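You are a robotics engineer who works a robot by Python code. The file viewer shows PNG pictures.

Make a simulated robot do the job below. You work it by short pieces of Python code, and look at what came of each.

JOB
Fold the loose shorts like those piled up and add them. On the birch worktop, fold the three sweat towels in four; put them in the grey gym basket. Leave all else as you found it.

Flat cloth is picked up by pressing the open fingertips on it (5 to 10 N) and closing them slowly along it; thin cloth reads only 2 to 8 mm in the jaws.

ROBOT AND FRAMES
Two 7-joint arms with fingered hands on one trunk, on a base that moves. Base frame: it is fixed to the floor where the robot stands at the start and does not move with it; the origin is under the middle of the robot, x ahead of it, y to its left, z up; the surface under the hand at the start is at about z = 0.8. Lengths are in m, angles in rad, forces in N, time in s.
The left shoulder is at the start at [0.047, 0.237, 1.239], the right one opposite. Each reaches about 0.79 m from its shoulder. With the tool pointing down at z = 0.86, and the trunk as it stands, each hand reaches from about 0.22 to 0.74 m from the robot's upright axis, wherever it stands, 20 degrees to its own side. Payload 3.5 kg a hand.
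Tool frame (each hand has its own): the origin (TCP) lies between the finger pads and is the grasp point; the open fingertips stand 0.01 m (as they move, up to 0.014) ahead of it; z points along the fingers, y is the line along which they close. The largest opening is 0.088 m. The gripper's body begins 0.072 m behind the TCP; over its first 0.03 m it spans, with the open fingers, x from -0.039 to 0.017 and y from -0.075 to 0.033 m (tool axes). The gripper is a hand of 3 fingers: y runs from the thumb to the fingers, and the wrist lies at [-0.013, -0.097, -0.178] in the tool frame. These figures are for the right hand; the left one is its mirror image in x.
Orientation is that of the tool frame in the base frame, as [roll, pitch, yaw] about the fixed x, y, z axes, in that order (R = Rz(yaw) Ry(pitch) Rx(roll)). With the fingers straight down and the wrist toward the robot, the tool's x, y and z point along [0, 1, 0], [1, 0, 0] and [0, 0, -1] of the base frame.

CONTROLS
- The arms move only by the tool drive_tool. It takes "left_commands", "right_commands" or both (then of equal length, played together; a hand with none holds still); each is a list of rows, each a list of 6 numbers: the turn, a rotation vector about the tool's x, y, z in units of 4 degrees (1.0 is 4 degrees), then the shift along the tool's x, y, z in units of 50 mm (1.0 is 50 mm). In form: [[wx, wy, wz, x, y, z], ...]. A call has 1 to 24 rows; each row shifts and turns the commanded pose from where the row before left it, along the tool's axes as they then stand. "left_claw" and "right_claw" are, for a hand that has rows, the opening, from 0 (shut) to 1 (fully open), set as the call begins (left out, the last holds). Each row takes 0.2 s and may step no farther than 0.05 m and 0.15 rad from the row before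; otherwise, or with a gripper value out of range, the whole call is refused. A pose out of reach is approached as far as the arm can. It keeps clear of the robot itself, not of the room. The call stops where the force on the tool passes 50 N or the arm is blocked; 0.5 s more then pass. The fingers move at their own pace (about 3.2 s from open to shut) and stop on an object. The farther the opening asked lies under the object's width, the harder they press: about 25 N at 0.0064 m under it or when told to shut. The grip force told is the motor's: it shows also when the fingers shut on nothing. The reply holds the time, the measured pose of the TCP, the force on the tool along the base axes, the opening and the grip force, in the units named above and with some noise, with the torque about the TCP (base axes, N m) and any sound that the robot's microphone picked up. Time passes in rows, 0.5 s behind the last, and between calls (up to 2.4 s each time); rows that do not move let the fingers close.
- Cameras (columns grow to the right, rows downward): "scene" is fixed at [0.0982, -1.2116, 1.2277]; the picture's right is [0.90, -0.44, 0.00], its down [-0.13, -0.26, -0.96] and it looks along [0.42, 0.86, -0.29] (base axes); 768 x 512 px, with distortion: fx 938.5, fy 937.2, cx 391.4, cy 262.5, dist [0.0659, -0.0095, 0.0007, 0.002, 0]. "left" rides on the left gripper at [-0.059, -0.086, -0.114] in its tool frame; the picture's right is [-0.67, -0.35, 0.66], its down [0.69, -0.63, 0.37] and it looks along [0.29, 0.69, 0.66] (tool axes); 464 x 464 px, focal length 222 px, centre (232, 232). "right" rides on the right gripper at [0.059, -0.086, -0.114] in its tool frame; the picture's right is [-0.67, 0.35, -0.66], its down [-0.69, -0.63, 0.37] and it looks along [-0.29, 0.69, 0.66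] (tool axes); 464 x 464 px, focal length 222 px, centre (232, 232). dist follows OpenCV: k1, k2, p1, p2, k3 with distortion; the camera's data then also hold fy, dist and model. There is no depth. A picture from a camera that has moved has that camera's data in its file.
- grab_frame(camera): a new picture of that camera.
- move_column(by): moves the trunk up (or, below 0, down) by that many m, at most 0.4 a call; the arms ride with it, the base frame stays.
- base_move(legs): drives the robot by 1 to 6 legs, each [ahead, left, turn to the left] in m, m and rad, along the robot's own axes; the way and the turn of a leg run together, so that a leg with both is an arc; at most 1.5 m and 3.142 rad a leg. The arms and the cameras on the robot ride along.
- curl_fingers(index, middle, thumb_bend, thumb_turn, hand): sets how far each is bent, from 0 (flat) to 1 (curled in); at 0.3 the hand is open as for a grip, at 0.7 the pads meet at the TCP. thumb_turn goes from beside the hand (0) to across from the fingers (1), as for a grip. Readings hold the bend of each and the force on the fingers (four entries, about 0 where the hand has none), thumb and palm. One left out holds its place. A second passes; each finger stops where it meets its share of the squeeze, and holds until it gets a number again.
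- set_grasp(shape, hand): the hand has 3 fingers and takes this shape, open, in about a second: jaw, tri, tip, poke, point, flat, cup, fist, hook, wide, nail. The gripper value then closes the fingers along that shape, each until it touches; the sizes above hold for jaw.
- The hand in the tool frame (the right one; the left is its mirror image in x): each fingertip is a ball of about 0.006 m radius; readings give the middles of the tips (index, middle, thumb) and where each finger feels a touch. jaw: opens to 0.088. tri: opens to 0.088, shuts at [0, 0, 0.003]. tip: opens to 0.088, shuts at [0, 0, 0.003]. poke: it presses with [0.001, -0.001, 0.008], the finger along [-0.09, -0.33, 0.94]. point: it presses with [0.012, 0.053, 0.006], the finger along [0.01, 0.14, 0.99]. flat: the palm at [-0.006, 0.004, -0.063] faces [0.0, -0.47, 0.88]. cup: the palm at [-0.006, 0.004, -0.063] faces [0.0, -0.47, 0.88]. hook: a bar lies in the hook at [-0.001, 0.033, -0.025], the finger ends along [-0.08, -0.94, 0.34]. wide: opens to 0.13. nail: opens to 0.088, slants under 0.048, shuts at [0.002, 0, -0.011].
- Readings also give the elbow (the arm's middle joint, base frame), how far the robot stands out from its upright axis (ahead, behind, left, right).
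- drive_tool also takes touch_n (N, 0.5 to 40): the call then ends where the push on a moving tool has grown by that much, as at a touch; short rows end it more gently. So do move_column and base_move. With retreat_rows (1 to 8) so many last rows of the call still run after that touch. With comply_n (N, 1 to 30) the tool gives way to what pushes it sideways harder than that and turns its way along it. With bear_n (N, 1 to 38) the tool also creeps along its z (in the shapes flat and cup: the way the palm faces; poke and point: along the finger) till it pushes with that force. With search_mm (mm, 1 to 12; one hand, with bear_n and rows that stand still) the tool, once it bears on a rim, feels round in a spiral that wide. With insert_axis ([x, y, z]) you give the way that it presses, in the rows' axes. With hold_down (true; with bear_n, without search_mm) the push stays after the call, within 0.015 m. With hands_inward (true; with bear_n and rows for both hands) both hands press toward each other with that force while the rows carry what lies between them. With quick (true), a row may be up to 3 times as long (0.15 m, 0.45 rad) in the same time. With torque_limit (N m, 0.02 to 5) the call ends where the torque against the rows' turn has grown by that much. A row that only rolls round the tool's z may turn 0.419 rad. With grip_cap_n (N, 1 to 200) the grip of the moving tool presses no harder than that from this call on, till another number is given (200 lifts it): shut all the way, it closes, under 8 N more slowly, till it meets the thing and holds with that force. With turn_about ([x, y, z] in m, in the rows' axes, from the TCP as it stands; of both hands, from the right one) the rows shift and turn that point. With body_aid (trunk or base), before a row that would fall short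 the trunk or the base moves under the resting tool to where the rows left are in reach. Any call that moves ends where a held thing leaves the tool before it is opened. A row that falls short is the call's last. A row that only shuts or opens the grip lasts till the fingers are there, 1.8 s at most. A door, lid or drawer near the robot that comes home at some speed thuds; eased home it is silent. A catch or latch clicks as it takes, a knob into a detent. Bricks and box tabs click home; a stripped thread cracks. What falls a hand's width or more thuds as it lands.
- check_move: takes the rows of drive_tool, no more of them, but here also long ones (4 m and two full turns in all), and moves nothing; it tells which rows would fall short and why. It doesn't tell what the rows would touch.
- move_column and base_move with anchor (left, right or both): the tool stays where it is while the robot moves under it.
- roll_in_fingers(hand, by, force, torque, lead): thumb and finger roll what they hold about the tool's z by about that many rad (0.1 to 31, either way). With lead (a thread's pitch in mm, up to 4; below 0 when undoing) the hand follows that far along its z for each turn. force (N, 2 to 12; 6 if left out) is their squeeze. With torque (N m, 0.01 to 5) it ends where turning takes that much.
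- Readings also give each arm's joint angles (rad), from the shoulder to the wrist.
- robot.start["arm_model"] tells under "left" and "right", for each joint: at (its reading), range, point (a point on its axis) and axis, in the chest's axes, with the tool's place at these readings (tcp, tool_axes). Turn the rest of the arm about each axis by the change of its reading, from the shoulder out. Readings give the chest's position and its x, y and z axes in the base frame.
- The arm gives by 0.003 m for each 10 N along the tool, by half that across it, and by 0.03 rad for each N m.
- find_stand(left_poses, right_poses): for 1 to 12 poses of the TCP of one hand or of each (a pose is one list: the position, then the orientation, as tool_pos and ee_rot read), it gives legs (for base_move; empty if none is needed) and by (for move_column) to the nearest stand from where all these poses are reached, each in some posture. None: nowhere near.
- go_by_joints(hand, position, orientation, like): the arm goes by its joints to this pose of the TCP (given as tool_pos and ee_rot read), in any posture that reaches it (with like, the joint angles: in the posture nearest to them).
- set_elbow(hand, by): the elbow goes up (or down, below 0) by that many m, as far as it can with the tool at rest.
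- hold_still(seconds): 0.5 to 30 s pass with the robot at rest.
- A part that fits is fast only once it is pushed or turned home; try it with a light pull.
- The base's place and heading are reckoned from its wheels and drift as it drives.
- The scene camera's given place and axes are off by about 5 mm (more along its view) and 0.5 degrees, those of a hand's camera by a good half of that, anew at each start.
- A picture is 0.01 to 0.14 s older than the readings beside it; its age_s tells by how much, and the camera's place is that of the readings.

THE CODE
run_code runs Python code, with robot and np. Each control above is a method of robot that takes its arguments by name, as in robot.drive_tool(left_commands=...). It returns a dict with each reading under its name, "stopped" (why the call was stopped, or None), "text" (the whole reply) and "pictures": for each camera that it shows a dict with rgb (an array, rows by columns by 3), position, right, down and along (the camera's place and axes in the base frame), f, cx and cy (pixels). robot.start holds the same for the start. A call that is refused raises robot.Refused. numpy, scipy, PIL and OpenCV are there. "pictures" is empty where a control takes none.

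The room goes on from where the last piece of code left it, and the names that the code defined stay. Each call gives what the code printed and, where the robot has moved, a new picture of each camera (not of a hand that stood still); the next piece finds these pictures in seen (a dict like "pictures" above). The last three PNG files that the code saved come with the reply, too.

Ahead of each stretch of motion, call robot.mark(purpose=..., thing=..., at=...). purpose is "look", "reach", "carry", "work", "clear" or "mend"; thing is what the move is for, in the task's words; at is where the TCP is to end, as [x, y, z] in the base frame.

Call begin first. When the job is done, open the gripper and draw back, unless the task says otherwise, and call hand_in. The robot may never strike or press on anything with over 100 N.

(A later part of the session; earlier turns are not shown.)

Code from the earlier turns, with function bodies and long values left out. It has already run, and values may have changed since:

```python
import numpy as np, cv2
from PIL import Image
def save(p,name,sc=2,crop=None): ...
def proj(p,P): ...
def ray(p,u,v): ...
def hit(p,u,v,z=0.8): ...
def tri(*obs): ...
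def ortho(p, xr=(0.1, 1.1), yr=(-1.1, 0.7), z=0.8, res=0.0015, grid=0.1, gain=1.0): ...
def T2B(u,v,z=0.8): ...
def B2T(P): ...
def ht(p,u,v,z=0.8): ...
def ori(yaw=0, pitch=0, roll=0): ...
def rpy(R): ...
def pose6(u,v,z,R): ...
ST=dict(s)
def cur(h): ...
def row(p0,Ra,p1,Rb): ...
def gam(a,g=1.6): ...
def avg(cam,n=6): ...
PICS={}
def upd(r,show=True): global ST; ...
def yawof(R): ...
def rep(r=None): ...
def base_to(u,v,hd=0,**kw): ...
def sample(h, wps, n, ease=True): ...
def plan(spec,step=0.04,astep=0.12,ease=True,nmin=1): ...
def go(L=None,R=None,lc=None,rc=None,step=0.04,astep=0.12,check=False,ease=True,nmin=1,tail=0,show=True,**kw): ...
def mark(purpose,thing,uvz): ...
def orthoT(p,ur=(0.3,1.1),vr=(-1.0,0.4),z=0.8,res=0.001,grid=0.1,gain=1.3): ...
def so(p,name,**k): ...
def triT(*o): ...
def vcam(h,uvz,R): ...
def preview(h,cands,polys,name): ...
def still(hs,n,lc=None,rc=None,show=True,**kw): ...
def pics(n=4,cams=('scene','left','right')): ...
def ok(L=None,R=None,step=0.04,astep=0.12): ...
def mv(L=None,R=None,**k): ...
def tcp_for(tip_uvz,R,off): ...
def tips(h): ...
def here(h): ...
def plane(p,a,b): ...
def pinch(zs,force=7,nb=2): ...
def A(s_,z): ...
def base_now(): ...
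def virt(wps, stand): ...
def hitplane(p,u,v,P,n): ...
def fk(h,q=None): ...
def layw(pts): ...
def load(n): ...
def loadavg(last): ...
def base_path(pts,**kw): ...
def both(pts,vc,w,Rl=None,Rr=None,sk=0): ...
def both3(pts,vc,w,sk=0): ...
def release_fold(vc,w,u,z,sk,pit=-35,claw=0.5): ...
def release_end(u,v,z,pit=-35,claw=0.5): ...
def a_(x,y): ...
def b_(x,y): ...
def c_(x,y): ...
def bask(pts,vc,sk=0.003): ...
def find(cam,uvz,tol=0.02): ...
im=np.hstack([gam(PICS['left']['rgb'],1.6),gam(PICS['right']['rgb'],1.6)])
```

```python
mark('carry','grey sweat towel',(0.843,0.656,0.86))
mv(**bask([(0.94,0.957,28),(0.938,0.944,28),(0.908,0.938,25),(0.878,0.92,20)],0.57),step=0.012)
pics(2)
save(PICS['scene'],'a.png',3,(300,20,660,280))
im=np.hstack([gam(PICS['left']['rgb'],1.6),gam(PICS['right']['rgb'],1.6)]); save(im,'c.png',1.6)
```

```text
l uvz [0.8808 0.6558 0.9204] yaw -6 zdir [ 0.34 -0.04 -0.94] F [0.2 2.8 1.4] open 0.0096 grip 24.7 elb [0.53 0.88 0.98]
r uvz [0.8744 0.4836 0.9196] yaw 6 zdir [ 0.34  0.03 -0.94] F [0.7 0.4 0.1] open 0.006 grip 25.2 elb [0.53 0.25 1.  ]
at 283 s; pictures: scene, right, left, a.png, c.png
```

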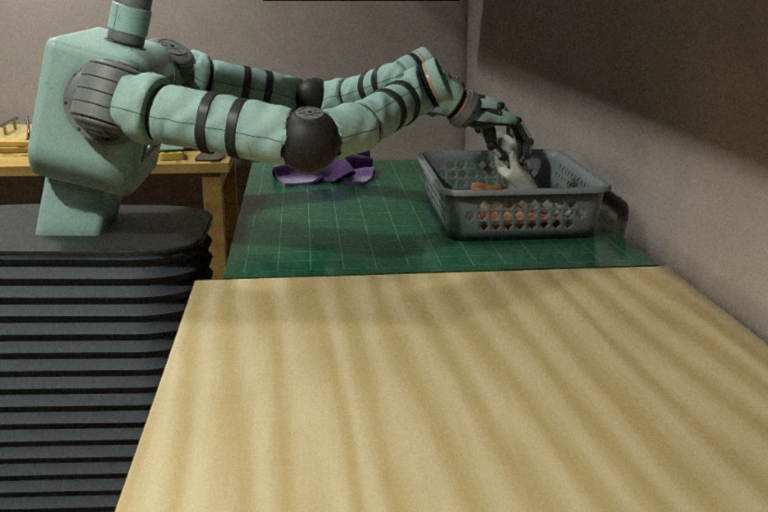

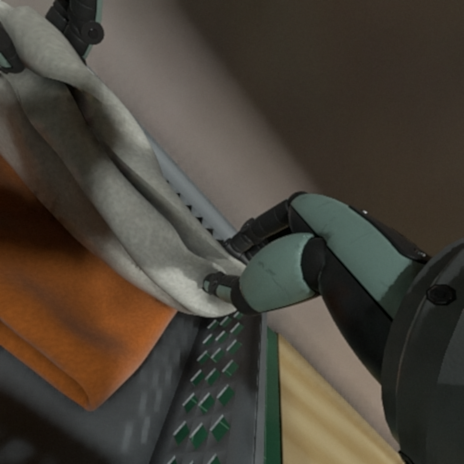

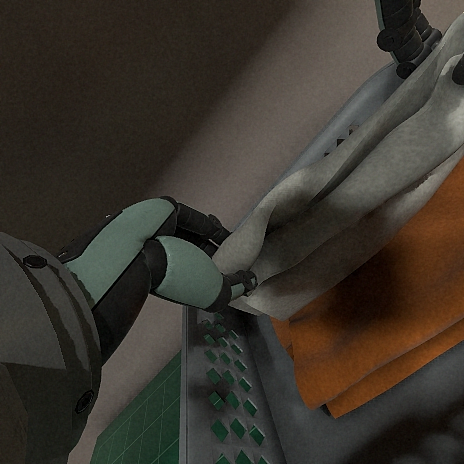

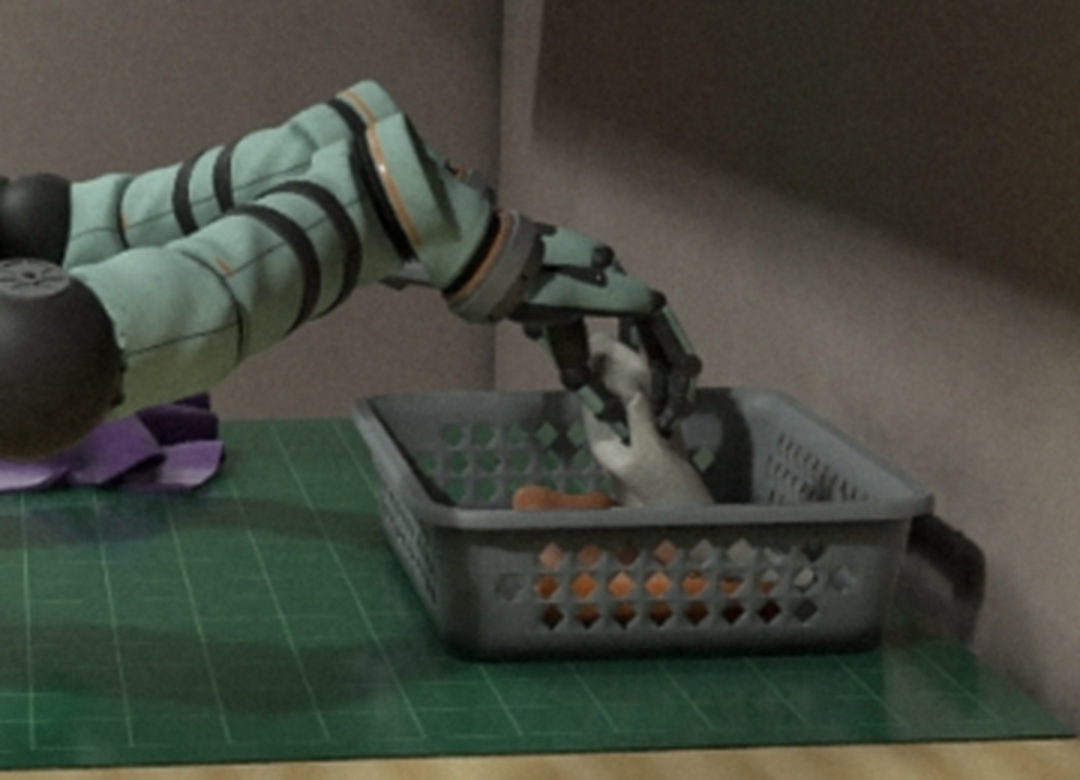

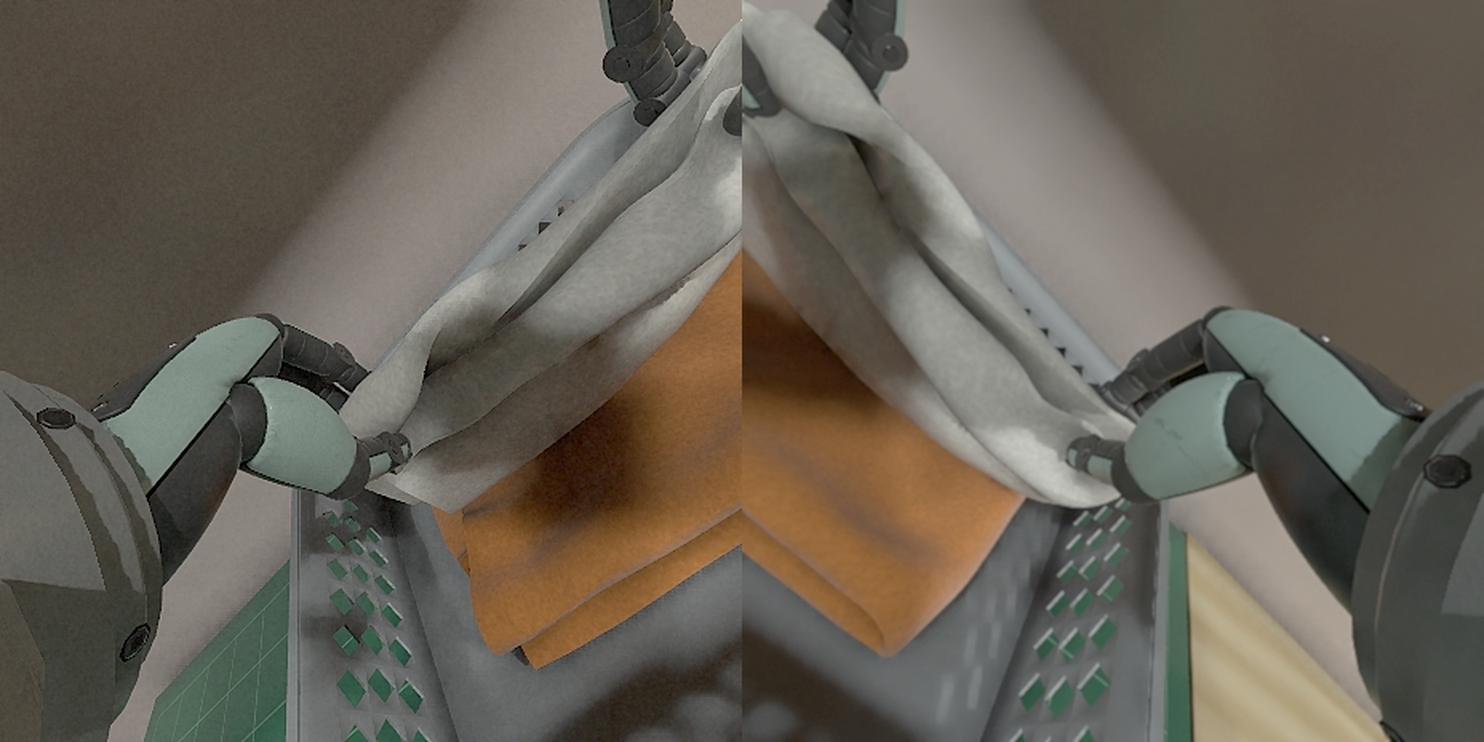

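```python
mv(**bask([(0.856,0.893,14),(0.846,0.86,9)],0.571),step=0.012,show=False)
mark('clear','grey sweat towel',(0.79,0.66,0.98))
mv(**bask([(0.846,0.859,9),(0.843,0.861,9),(0.835,0.868,9),(0.82,0.885,9),(0.814,0.925,10),(0.79,0.98,14)],0.571),step=0.01,lc=0.5,rc=0.5)
pics(3)
save(PICS['scene'],'a.png',3,(300,20,660,280))
a=orthoT(PICS['left'],ur=(0.72,1.05),vr=(0.38,0.78),z=0.845,res=0.0006,grid=0.05,gain=1.6);b=orthoT(PICS['right'],ur=(0.72,1.05),vr=(0.38,0.78),z=0.845,res=0.0006,grid=0.05,gain=1.6)
Image.fromarray(np.hstack([a,b])).save('b.png')
im=np.hstack([gam(PICS['left']['rgb'],1.6),gam(PICS['right']['rgb'],1.6)]); save(im,'c.png',1.6)
```

```text
l uvz [0.7934 0.6572 0.9794] yaw -6 zdir [ 0.24 -0.03 -0.97] F [-0.6  1.2  0.9] open 0.0444 grip 0.1 elb [0.52 0.91 1.  ]
r uvz [0.7869 0.4848 0.9798] yaw 6 zdir [ 0.24  0.02 -0.97] F [ 1.5 -1.7 -0.6] open 0.0446 grip 0.0 elb [0.52 0.22 1.04]
at 288 s; pictures: scene, right, left, a.png, b.png, c.png
```

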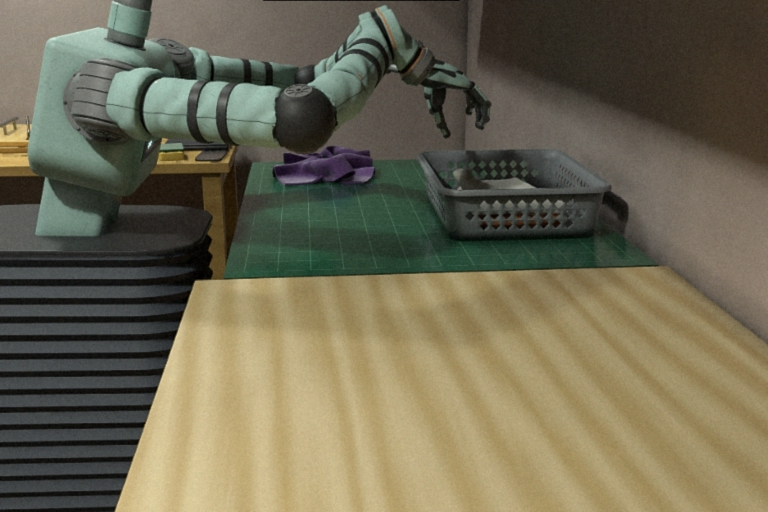

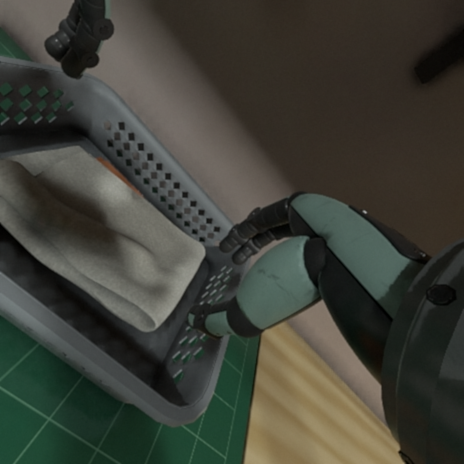

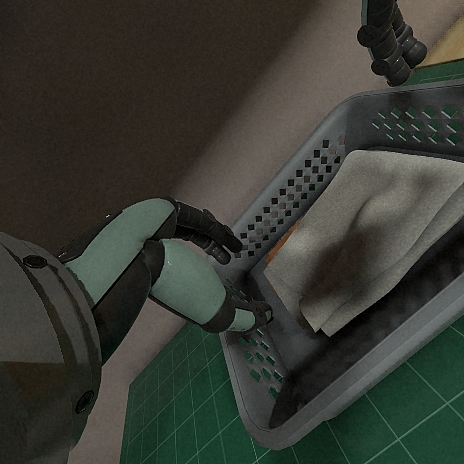

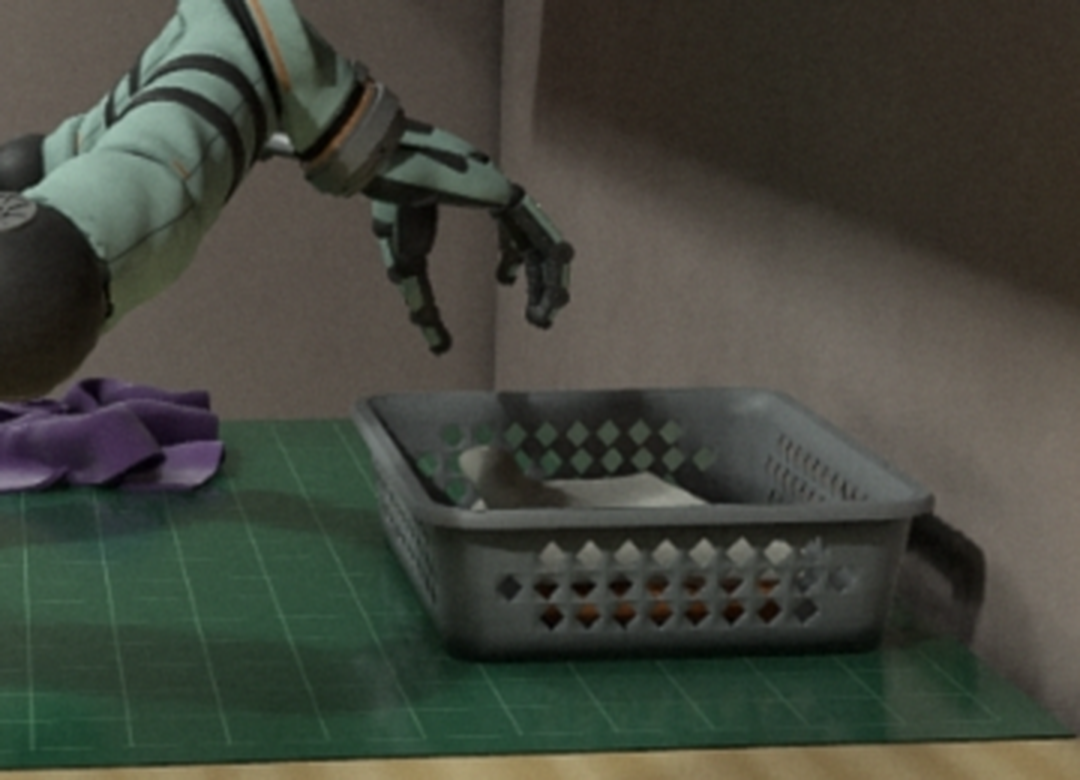

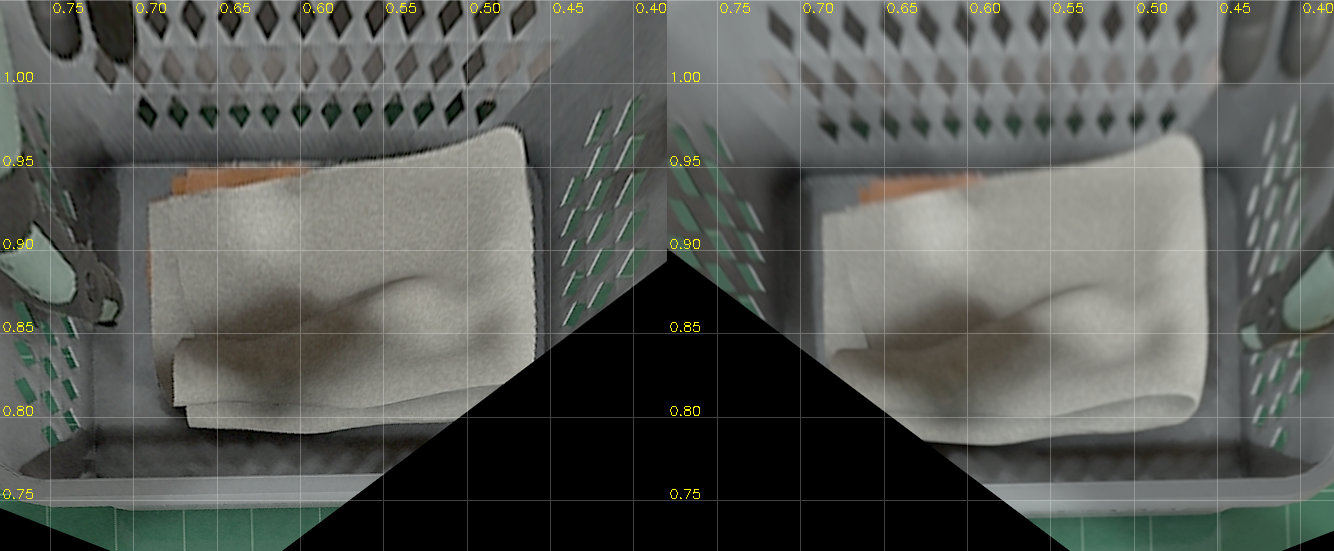

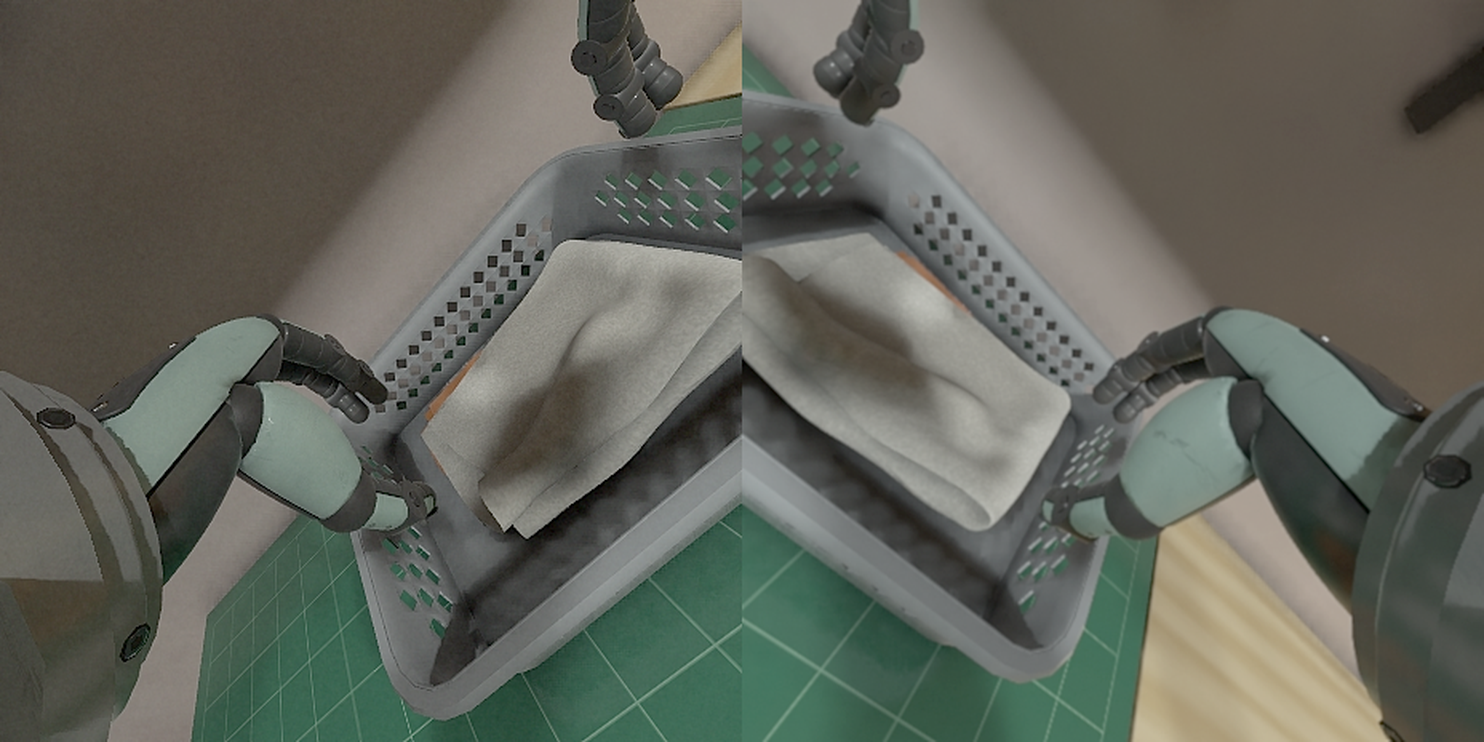

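```python
import glob,json
fs=sorted(glob.glob('pics/*_right.json'),key=lambda f:int(f[5:].split('_')[0]))
print(len(fs))
last=None
for f in fs[-70:]:
    j=json.load(open(f)); p=B2T(j['position']).round(3)
    if last is None or np.linalg.norm(p-last)>0.005: print(f,p)
    last=p
```

```text
332
pics/806_right.json [ 0.43  -0.168  1.047]
pics/817_right.json [ 0.516 -0.169  0.908]
pics/831_right.json [ 0.574 -0.168  1.053]
pics/847_right.json [ 0.572 -0.177  0.93 ]
pics/875_right.json [ 0.545 -0.324  0.98 ]
pics/887_right.json [ 0.553 -0.329  0.919]
pics/899_right.json [0.553 0.033 1.069]
pics/916_right.json [0.552 0.211 0.985]
pics/930_right.json [0.538 0.175 1.09 ]
pics/942_right.json [0.504 0.062 0.934]
pics/954_right.json [0.456 0.016 1.031]
pics/968_right.json [0.447 0.047 0.922]
pics/976_right.json [0.537 0.046 1.12 ]
pics/984_right.json [0.563 0.458 1.12 ]
pics/997_right.json [0.794 0.527 1.038]
pics/1007_right.json [0.749 0.529 0.997]
pics/1020_right.json [0.671 0.532 1.069]
at 288 s; pictures: none, as the robot has not moved
```

```python
pa=find('right',np.array([0.504,0.062,0.934])); pb=find('right',np.array([0.545,-0.324,0.98]))
save(gam(pa['rgb'],1.4),'a.png',4,(180,0,380,140)); save(gam(pb['rgb'],1.4),'b.png',4,(170,0,370,140))
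save(gam(avg('scene',3)['rgb'],1.4),'c.png',3,(0,90,400,330))
```

```text
at 288 s; pictures: a.png, b.png, c.png
```

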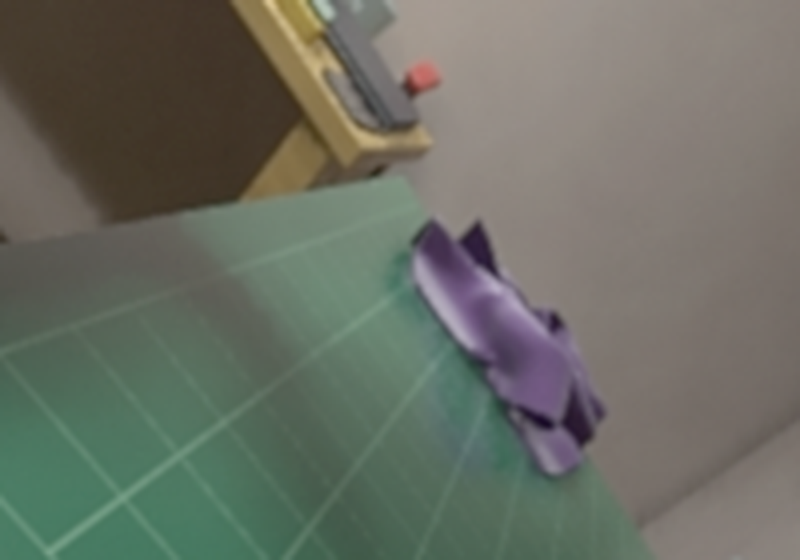

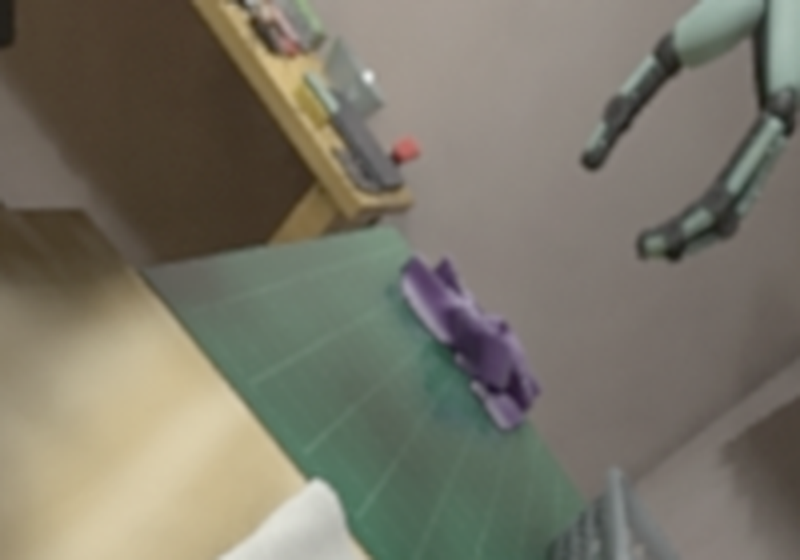

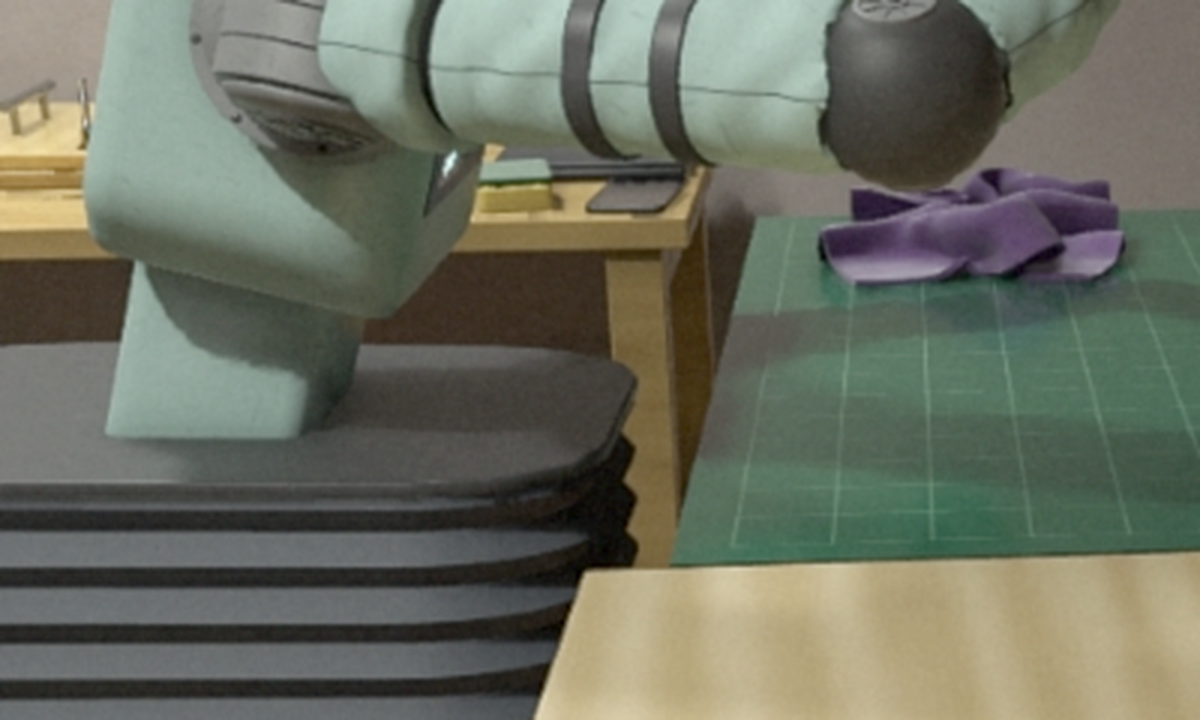

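```python
sc=PICS['scene']
print('desk corner',triT((pa,180+360/4,150/4),(pb,170+362/4,208/4),(sc,686/3,90+222/3)))
print('desk corner',triT((pa,180+360/4,150/4),(sc,686/3,90+222/3)))
print('mat corner',triT((pa,180+403/4,177/4),(sc,757/3,90+216/3)))
print(ST['stands out'])
```

```text
desk corner (array([0.3375, 1.1432, 0.7898]), [0.0094, 0.0108, 0.02])
desk corner (array([0.3416, 1.1361, 0.7953]), [0.0147, 0.0147])
mat corner (array([0.4016, 1.009 , 0.8253]), [0.0135, 0.0135])
[0.72, 0.26, 0.41, 0.42]
at 288 s; pictures: none, as the robot has not moved
```

```python
print(robot.start['stands out'] if 'stands out' in robot.start else robot.start.keys())
for nm,px in [('mat far-near corner',(757/3,90+216/3)),('desk front corner top',(686/3,90+222/3)),('desk back corner',(241,129)),('leg top',(635/3,90+255/3))]:
    print(nm,[ht(sc,*px,z) for z in (0.8,0.77,0.74,0.72)])
print('pa mat',ht(pa,180+403/4,177/4,0.8),'pb mat',ht(pb,170+398/4,228/4,0.8))
print('pa desk',[ht(pa,180+360/4,150/4,z) for z in (0.8,0.77,0.74,0.72)])
print('pb desk',[ht(pb,170+362/4,208/4,z) for z in (0.8,0.77,0.74,0.72)])
pc=find('right',np.array([0.538,0.175,1.09])); pd=find('right',np.array([0.553,0.033,1.069]))
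save(gam(pc['rgb'],1.4),'a.png',2); 
so(pc,'b.png',ur=(0.1,0.9),vr=(0.1,1.4),z=0.8,res=0.0012)
```

```text
[0.49, 0.23, 0.31, 0.61]
mat far-near corner [array([0.401, 1.203, 0.8  ]), array([0.394, 1.365, 0.77 ]), array([0.387, 1.527, 0.74 ]), array([0.382, 1.635, 0.72 ])]
desk front corner top [array([0.345, 1.182, 0.8  ]), array([0.334, 1.342, 0.77 ]), array([0.323, 1.503, 0.74 ]), array([0.315, 1.61 , 0.72 ])]
desk back corner [array([0.347, 1.747, 0.8  ]), array([0.336, 1.947, 0.77 ]), array([0.325, 2.147, 0.74 ]), array([0.318, 2.28 , 0.72 ])]
leg top [array([0.315, 1.049, 0.8  ]), array([0.301, 1.2  , 0.77 ]), array([0.288, 1.351, 0.74 ]), array([0.279, 1.452, 0.72 ])]
pa mat [0.379 1.127 0.8  ] pb mat [0.378 1.158 0.8  ]
pa desk [array([0.354, 1.01 , 0.8  ]), array([0.321, 1.223, 0.77 ]), array([0.287, 1.435, 0.74 ]), array([0.265, 1.577, 0.72 ])]
pb desk [array([0.351, 1.003, 0.8  ]), array([0.319, 1.225, 0.77 ]), array([0.286, 1.447, 0.74 ]), array([0.265, 1.594, 0.72 ])]
at 288 s; pictures: a.png, b.png
```

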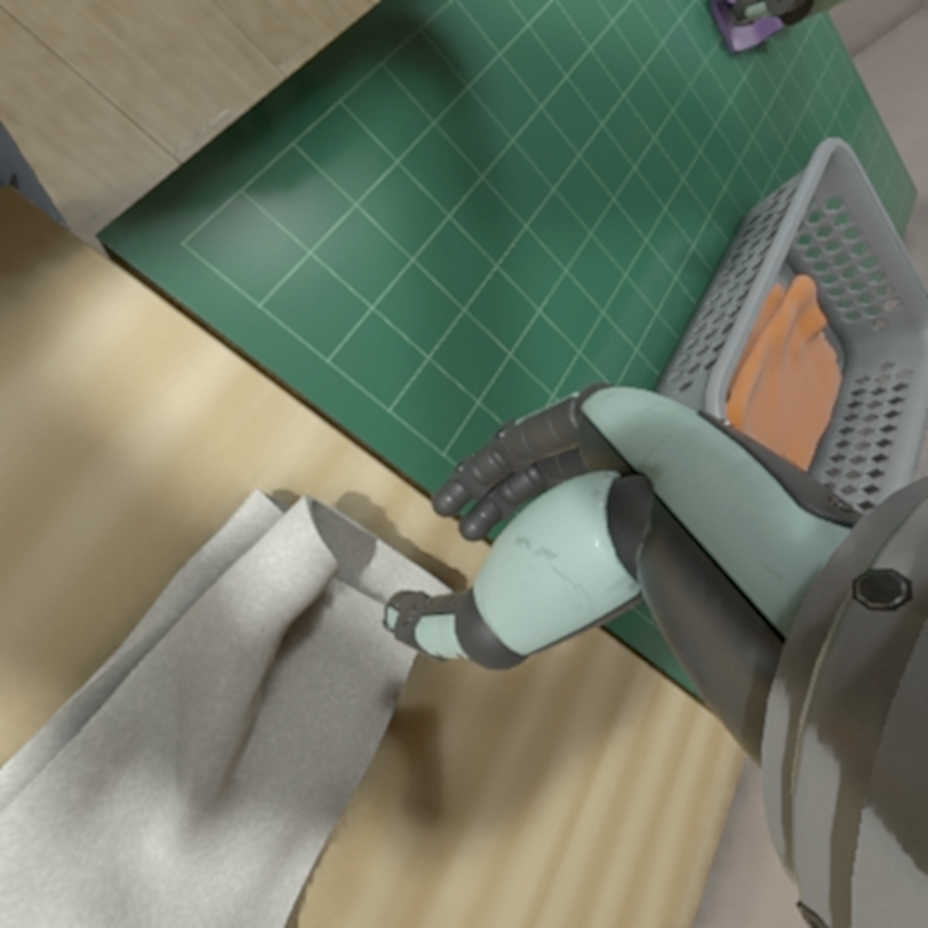

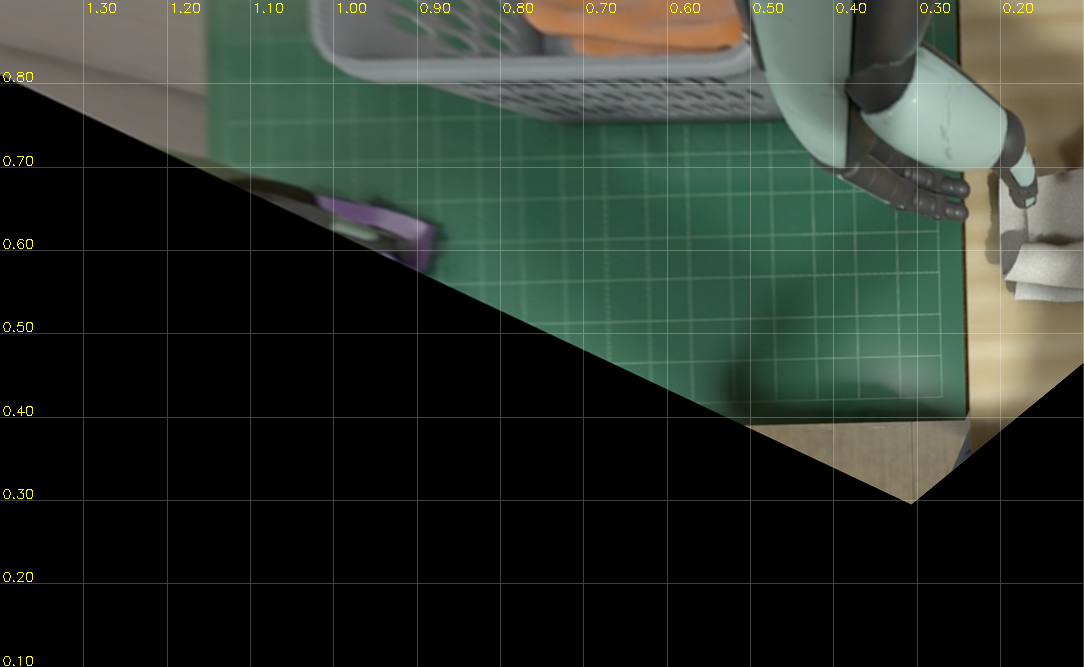

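```python
mark('reach','purple sweat towel',(0.60,1.12,0.98))
mv(L=[((0.72,0.72,0.985),ori(-4,8)),((0.635,0.80,0.985),ori(0,0))],R=[((0.72,0.50,0.985),ori(4,8)),((0.635,0.52,0.985),ori(0,0))],step=0.035,lc=0.45,rc=0.45)
upd(robot.move_column(by=0.08,anchor='both'))
base_path([(0.10,0.88,0)])
pics(4)
save(PICS['scene'],'a.png',4,(230,80,430,230))
a=orthoT(PICS['left'],ur=(0.40,0.78),vr=(0.78,1.2),z=0.81,res=0.0006,grid=0.05,gain=1.8);b=orthoT(PICS['right'],ur=(0.40,0.78),vr=(0.78,1.2),z=0.81,res=0.0006,grid=0.05,gain=1.8)
Image.fromarray(np.hstack([a,b])).save('b.png')
im=np.hstack([gam(PICS['left']['rgb'],1.6),gam(PICS['right']['rgb'],1.6)]); save(im,'c.png',1.6)
```

```text
l uvz [0.635  0.8001 0.985 ] yaw -0 zdir [ 0.  0. -1.] F [-0.8  1.2 -0.3] open 0.0394 grip 0.1 elb [0.42 1.05 1.06]
r uvz [0.6352 0.5199 0.9849] yaw 0 zdir [ 0.  0. -1.] F [ 1.9 -0.5  0. ] open 0.0396 grip 0.1 elb [0.52 0.23 1.11]
l uvz [0.6358 0.8002 0.9834] yaw -0 zdir [ 0.  0. -1.] F [-0.6  0.9  0.8] open 0.0394 grip 0.1 elb [0.38 1.04 1.08]
r uvz [0.6351 0.5203 0.9838] yaw 0 zdir [ 0.  0. -1.] F [ 1.2 -0.8  1.4] open 0.0396 grip 0.1 elb [0.49 0.23 1.13]
l uvz [0.6037 1.1183 0.9842] yaw 1 zdir [ 0.  0. -1.] F [-0.4  0.   0.7] open 0.0394 grip 0.1 elb [0.35 1.35 1.08]
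r uvz [0.6094 0.8388 0.985 ] yaw 2 zdir [ 0.  0. -1.] F [1.2 0.6 0.9] open 0.0396 grip 0.1 elb [0.47 0.54 1.13]
base [0.097 0.876 1.15 ]
at 295 s; pictures: scene, right, left, a.png, b.png, c.png
```

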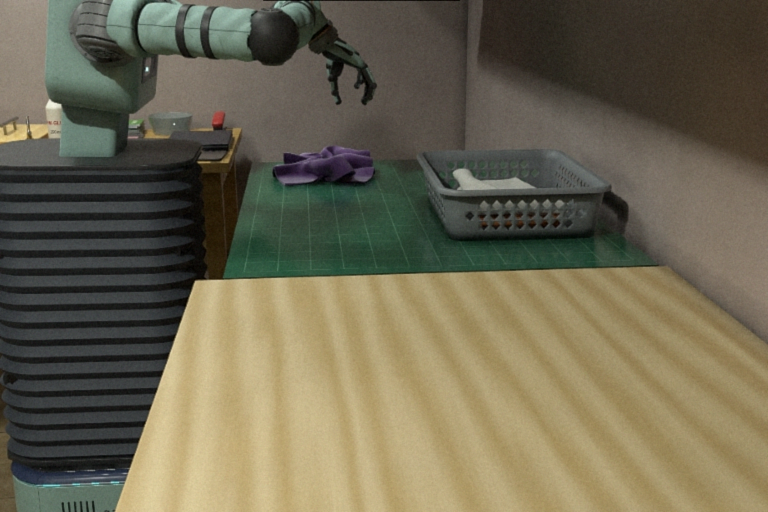

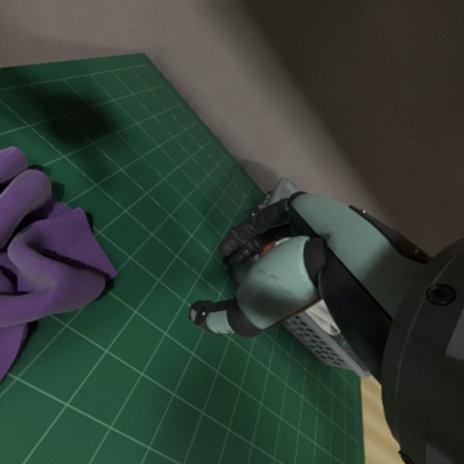

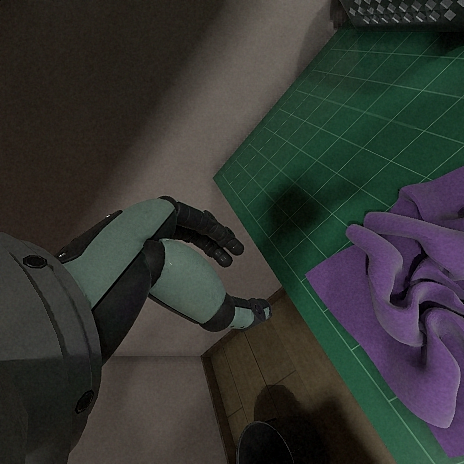

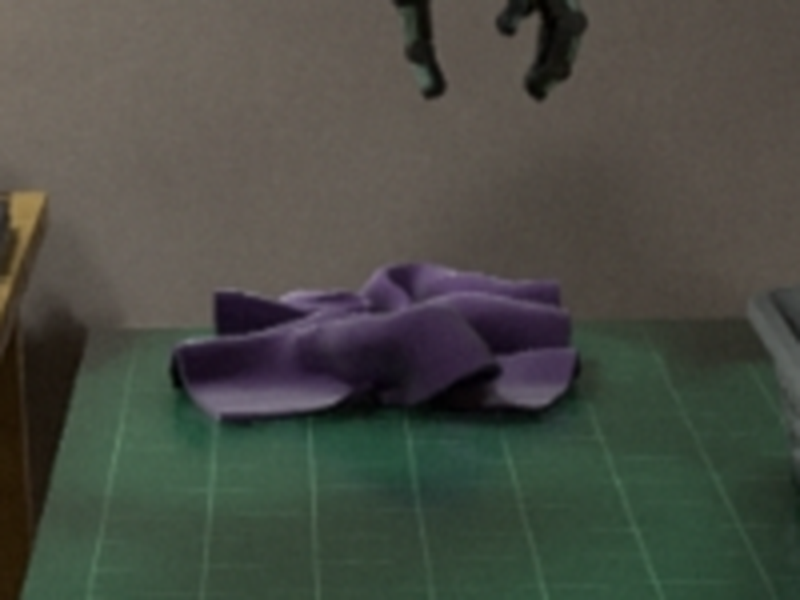

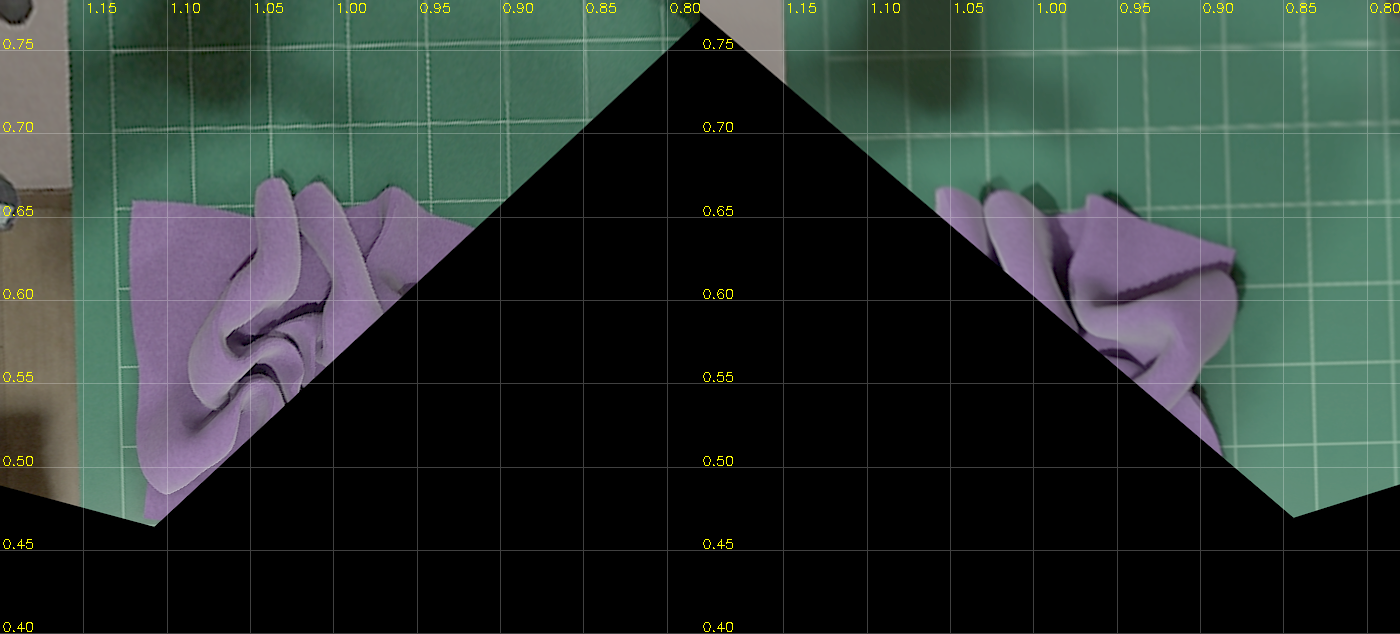

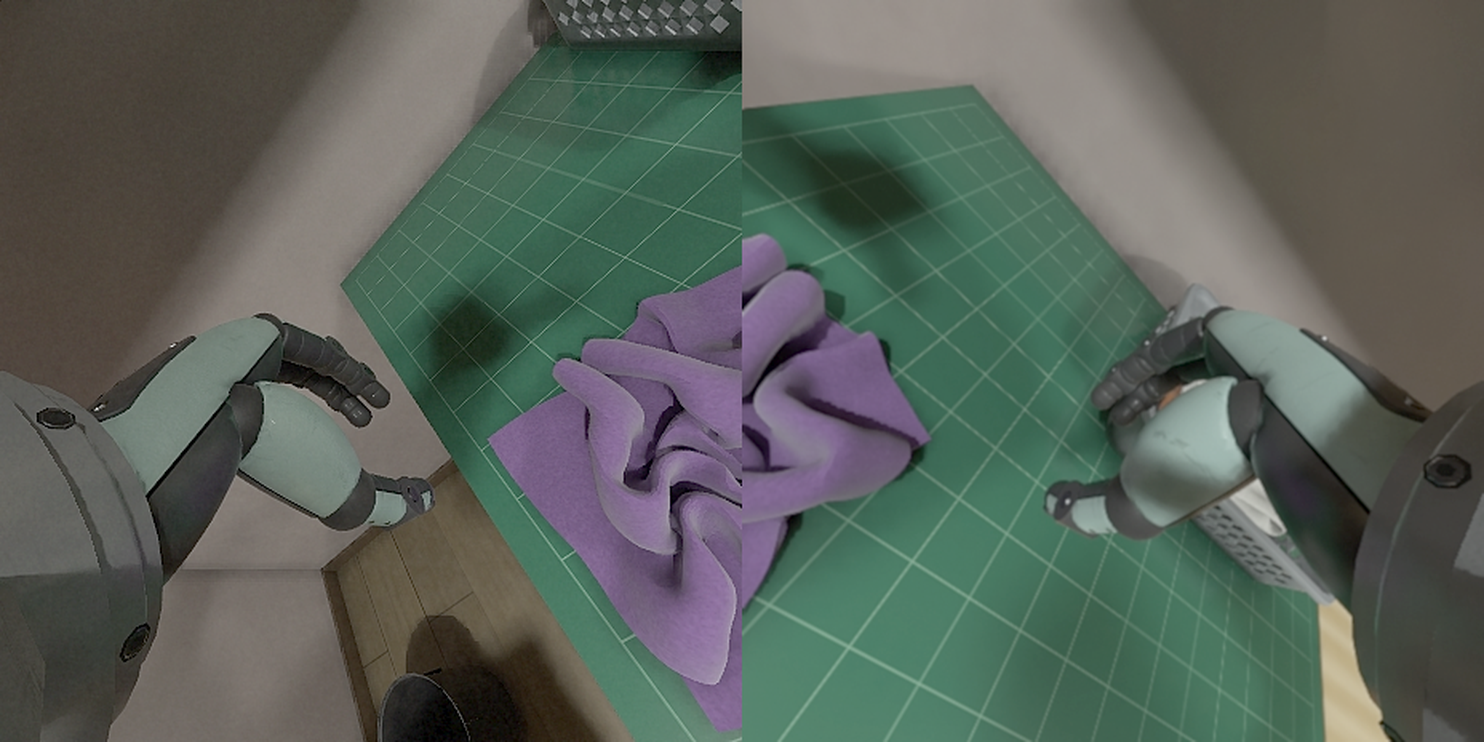

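```python
mark('reach','purple sweat towel',(0.51,1.125,0.93))
mv(L=[((0.51,1.13,0.93),ori(0,-6))],R=[((0.51,0.865,0.93),ori(0,-6))],step=0.025)
pics(5)
a=orthoT(PICS['left'],ur=(0.38,0.70),vr=(0.82,1.18),z=0.805,res=0.0005,grid=0.05,gain=1.8);b=orthoT(PICS['right'],ur=(0.38,0.70),vr=(0.82,1.18),z=0.805,res=0.0005,grid=0.05,gain=1.8)
Image.fromarray(np.hstack([a,b])).save('b.png')
im=np.hstack([gam(PICS['left']['rgb'],1.8),gam(PICS['right']['rgb'],1.8)]); save(im,'c.png',1.6)
```

```text
l uvz [0.5099 1.1289 0.9303] yaw 0 zdir [-0.1  -0.   -0.99] F [-1.2  1.3  1. ] open 0.0394 grip 0.1 elb [0.29 1.39 1.08]
r uvz [0.5104 0.8631 0.9293] yaw -0 zdir [-0.1   0.   -0.99] F [ 1.6 -0.9  2.3] open 0.0396 grip 0.0 elb [0.47 0.57 1.12]
at 298 s; pictures: scene, right, left, b.png, c.png
```

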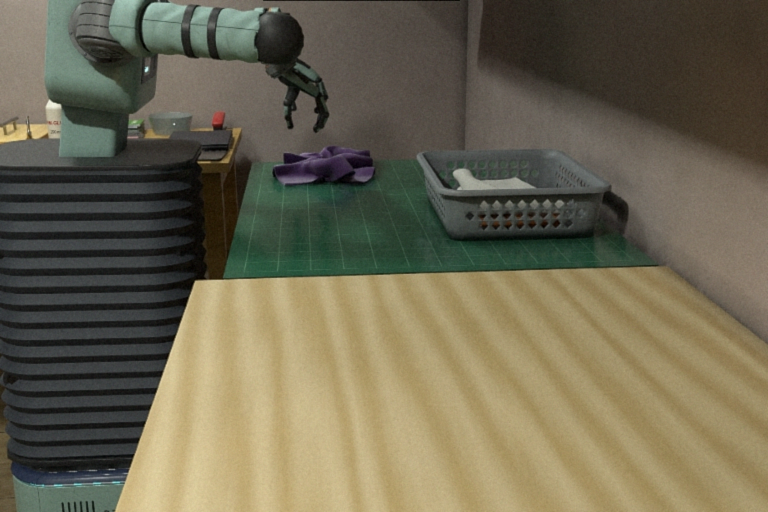

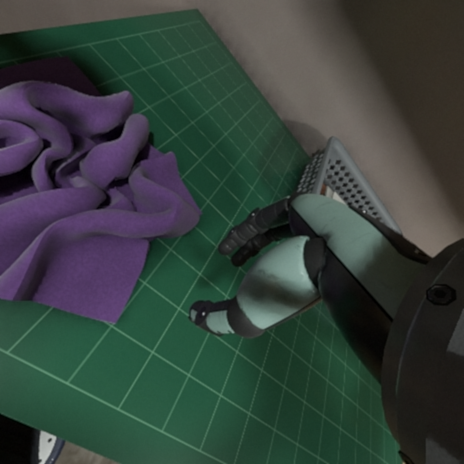

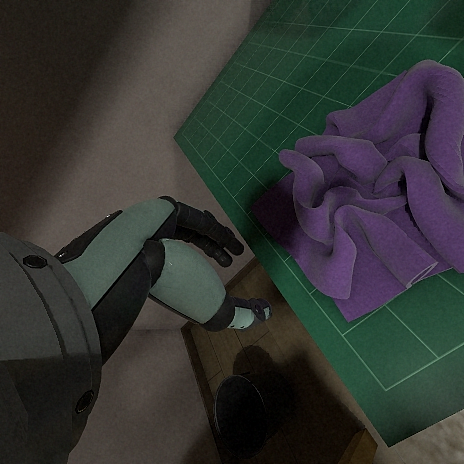

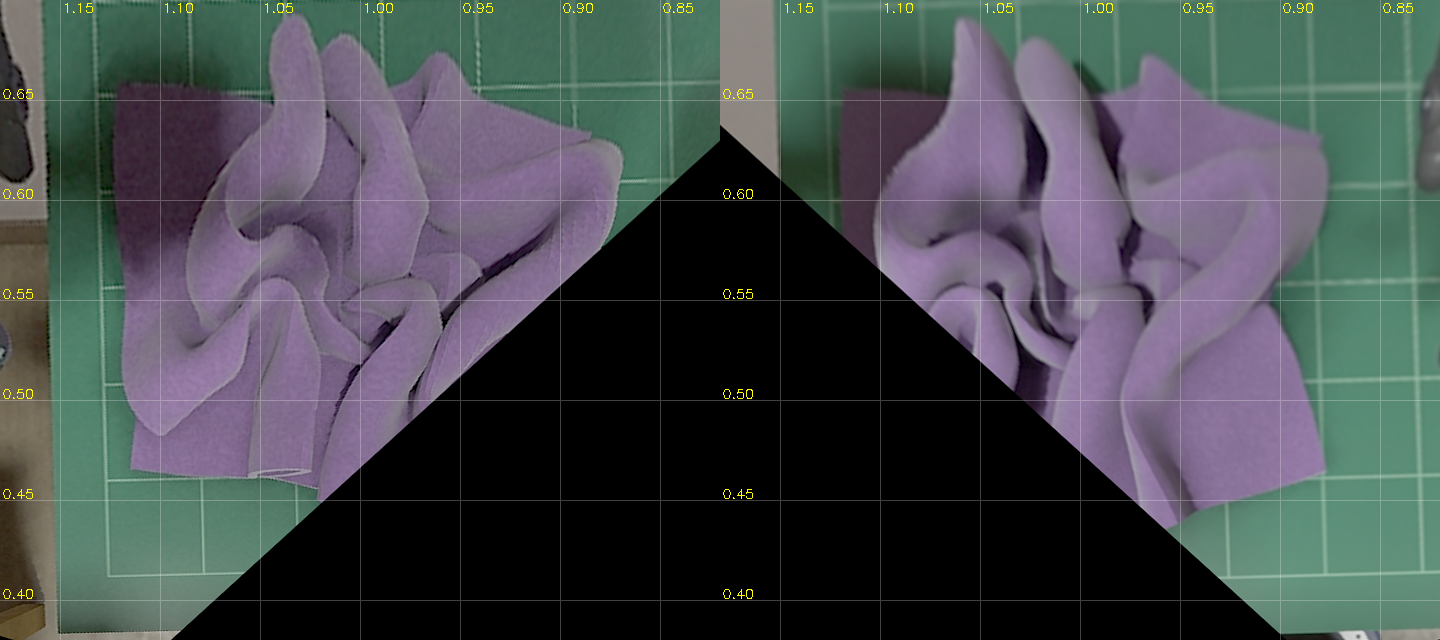

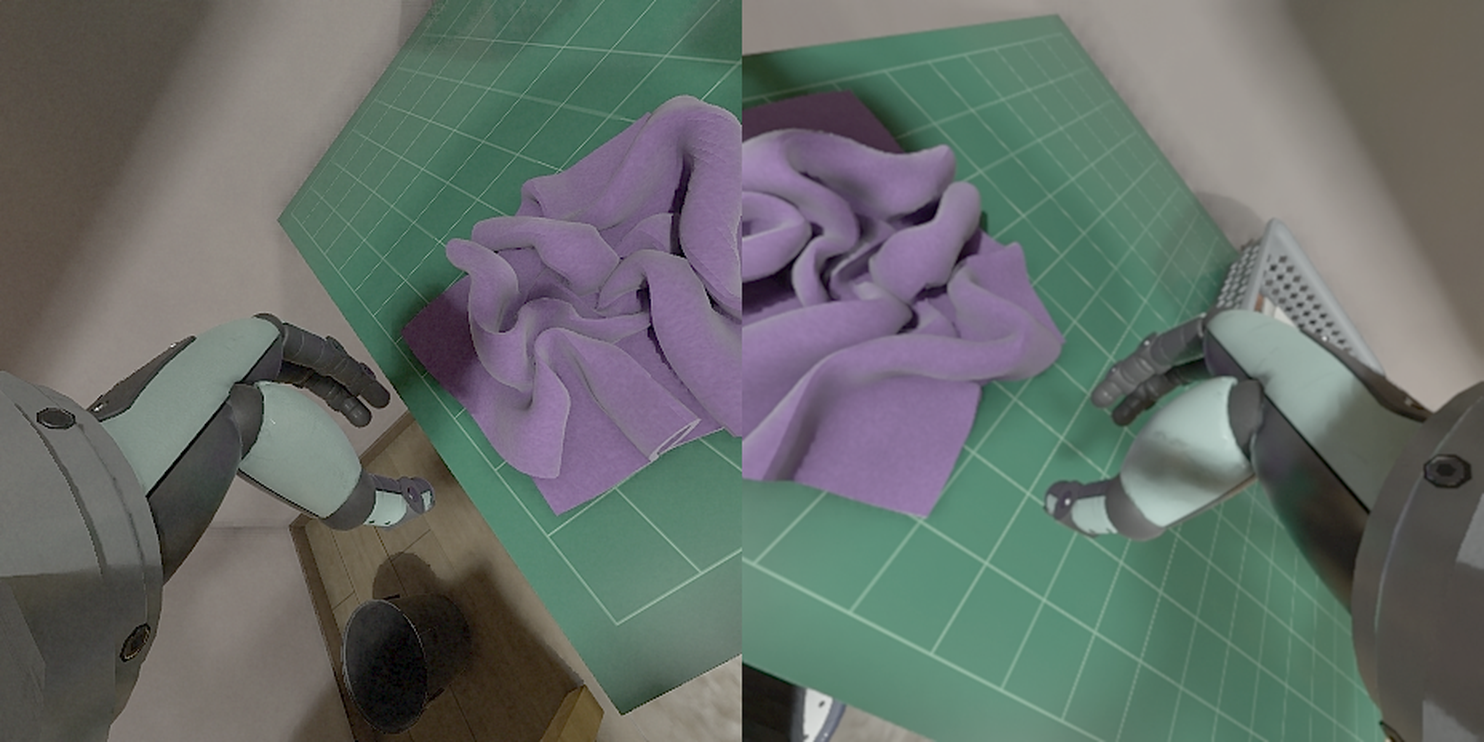

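```python
pl0=find('left',B2T(np.array(cur('left')[0]))+np.array([0,0,0]),tol=5) if False else None
fs=sorted(glob.glob('pics/*_left.json'),key=lambda f:int(f[5:].split('_')[0]))
last=None
for f in fs[-20:]:
    j=json.load(open(f)); p=B2T(j['position']).round(3)
    if last is None or np.linalg.norm(p-last)>0.005: print(f,p); 
    last=p
pl1=PICS['left']
pl0=find('left',np.array([0.519,1.057,1.098]))
save(gam(pl0['rgb'],2),'a.png',5,(344,300,464,464)); save(gam(pl1['rgb'],2),'b.png',5,(270,180,450,340))
```

```text
pics/996_left.json [0.801 0.607 1.039]
pics/1005_left.json [0.755 0.61  0.998]
pics/1017_left.json [0.678 0.609 1.07 ]
pics/1035_left.json [0.519 1.058 1.098]
pics/1051_left.json [0.436 1.07  1.053]
at 298 s; pictures: a.png, b.png
```

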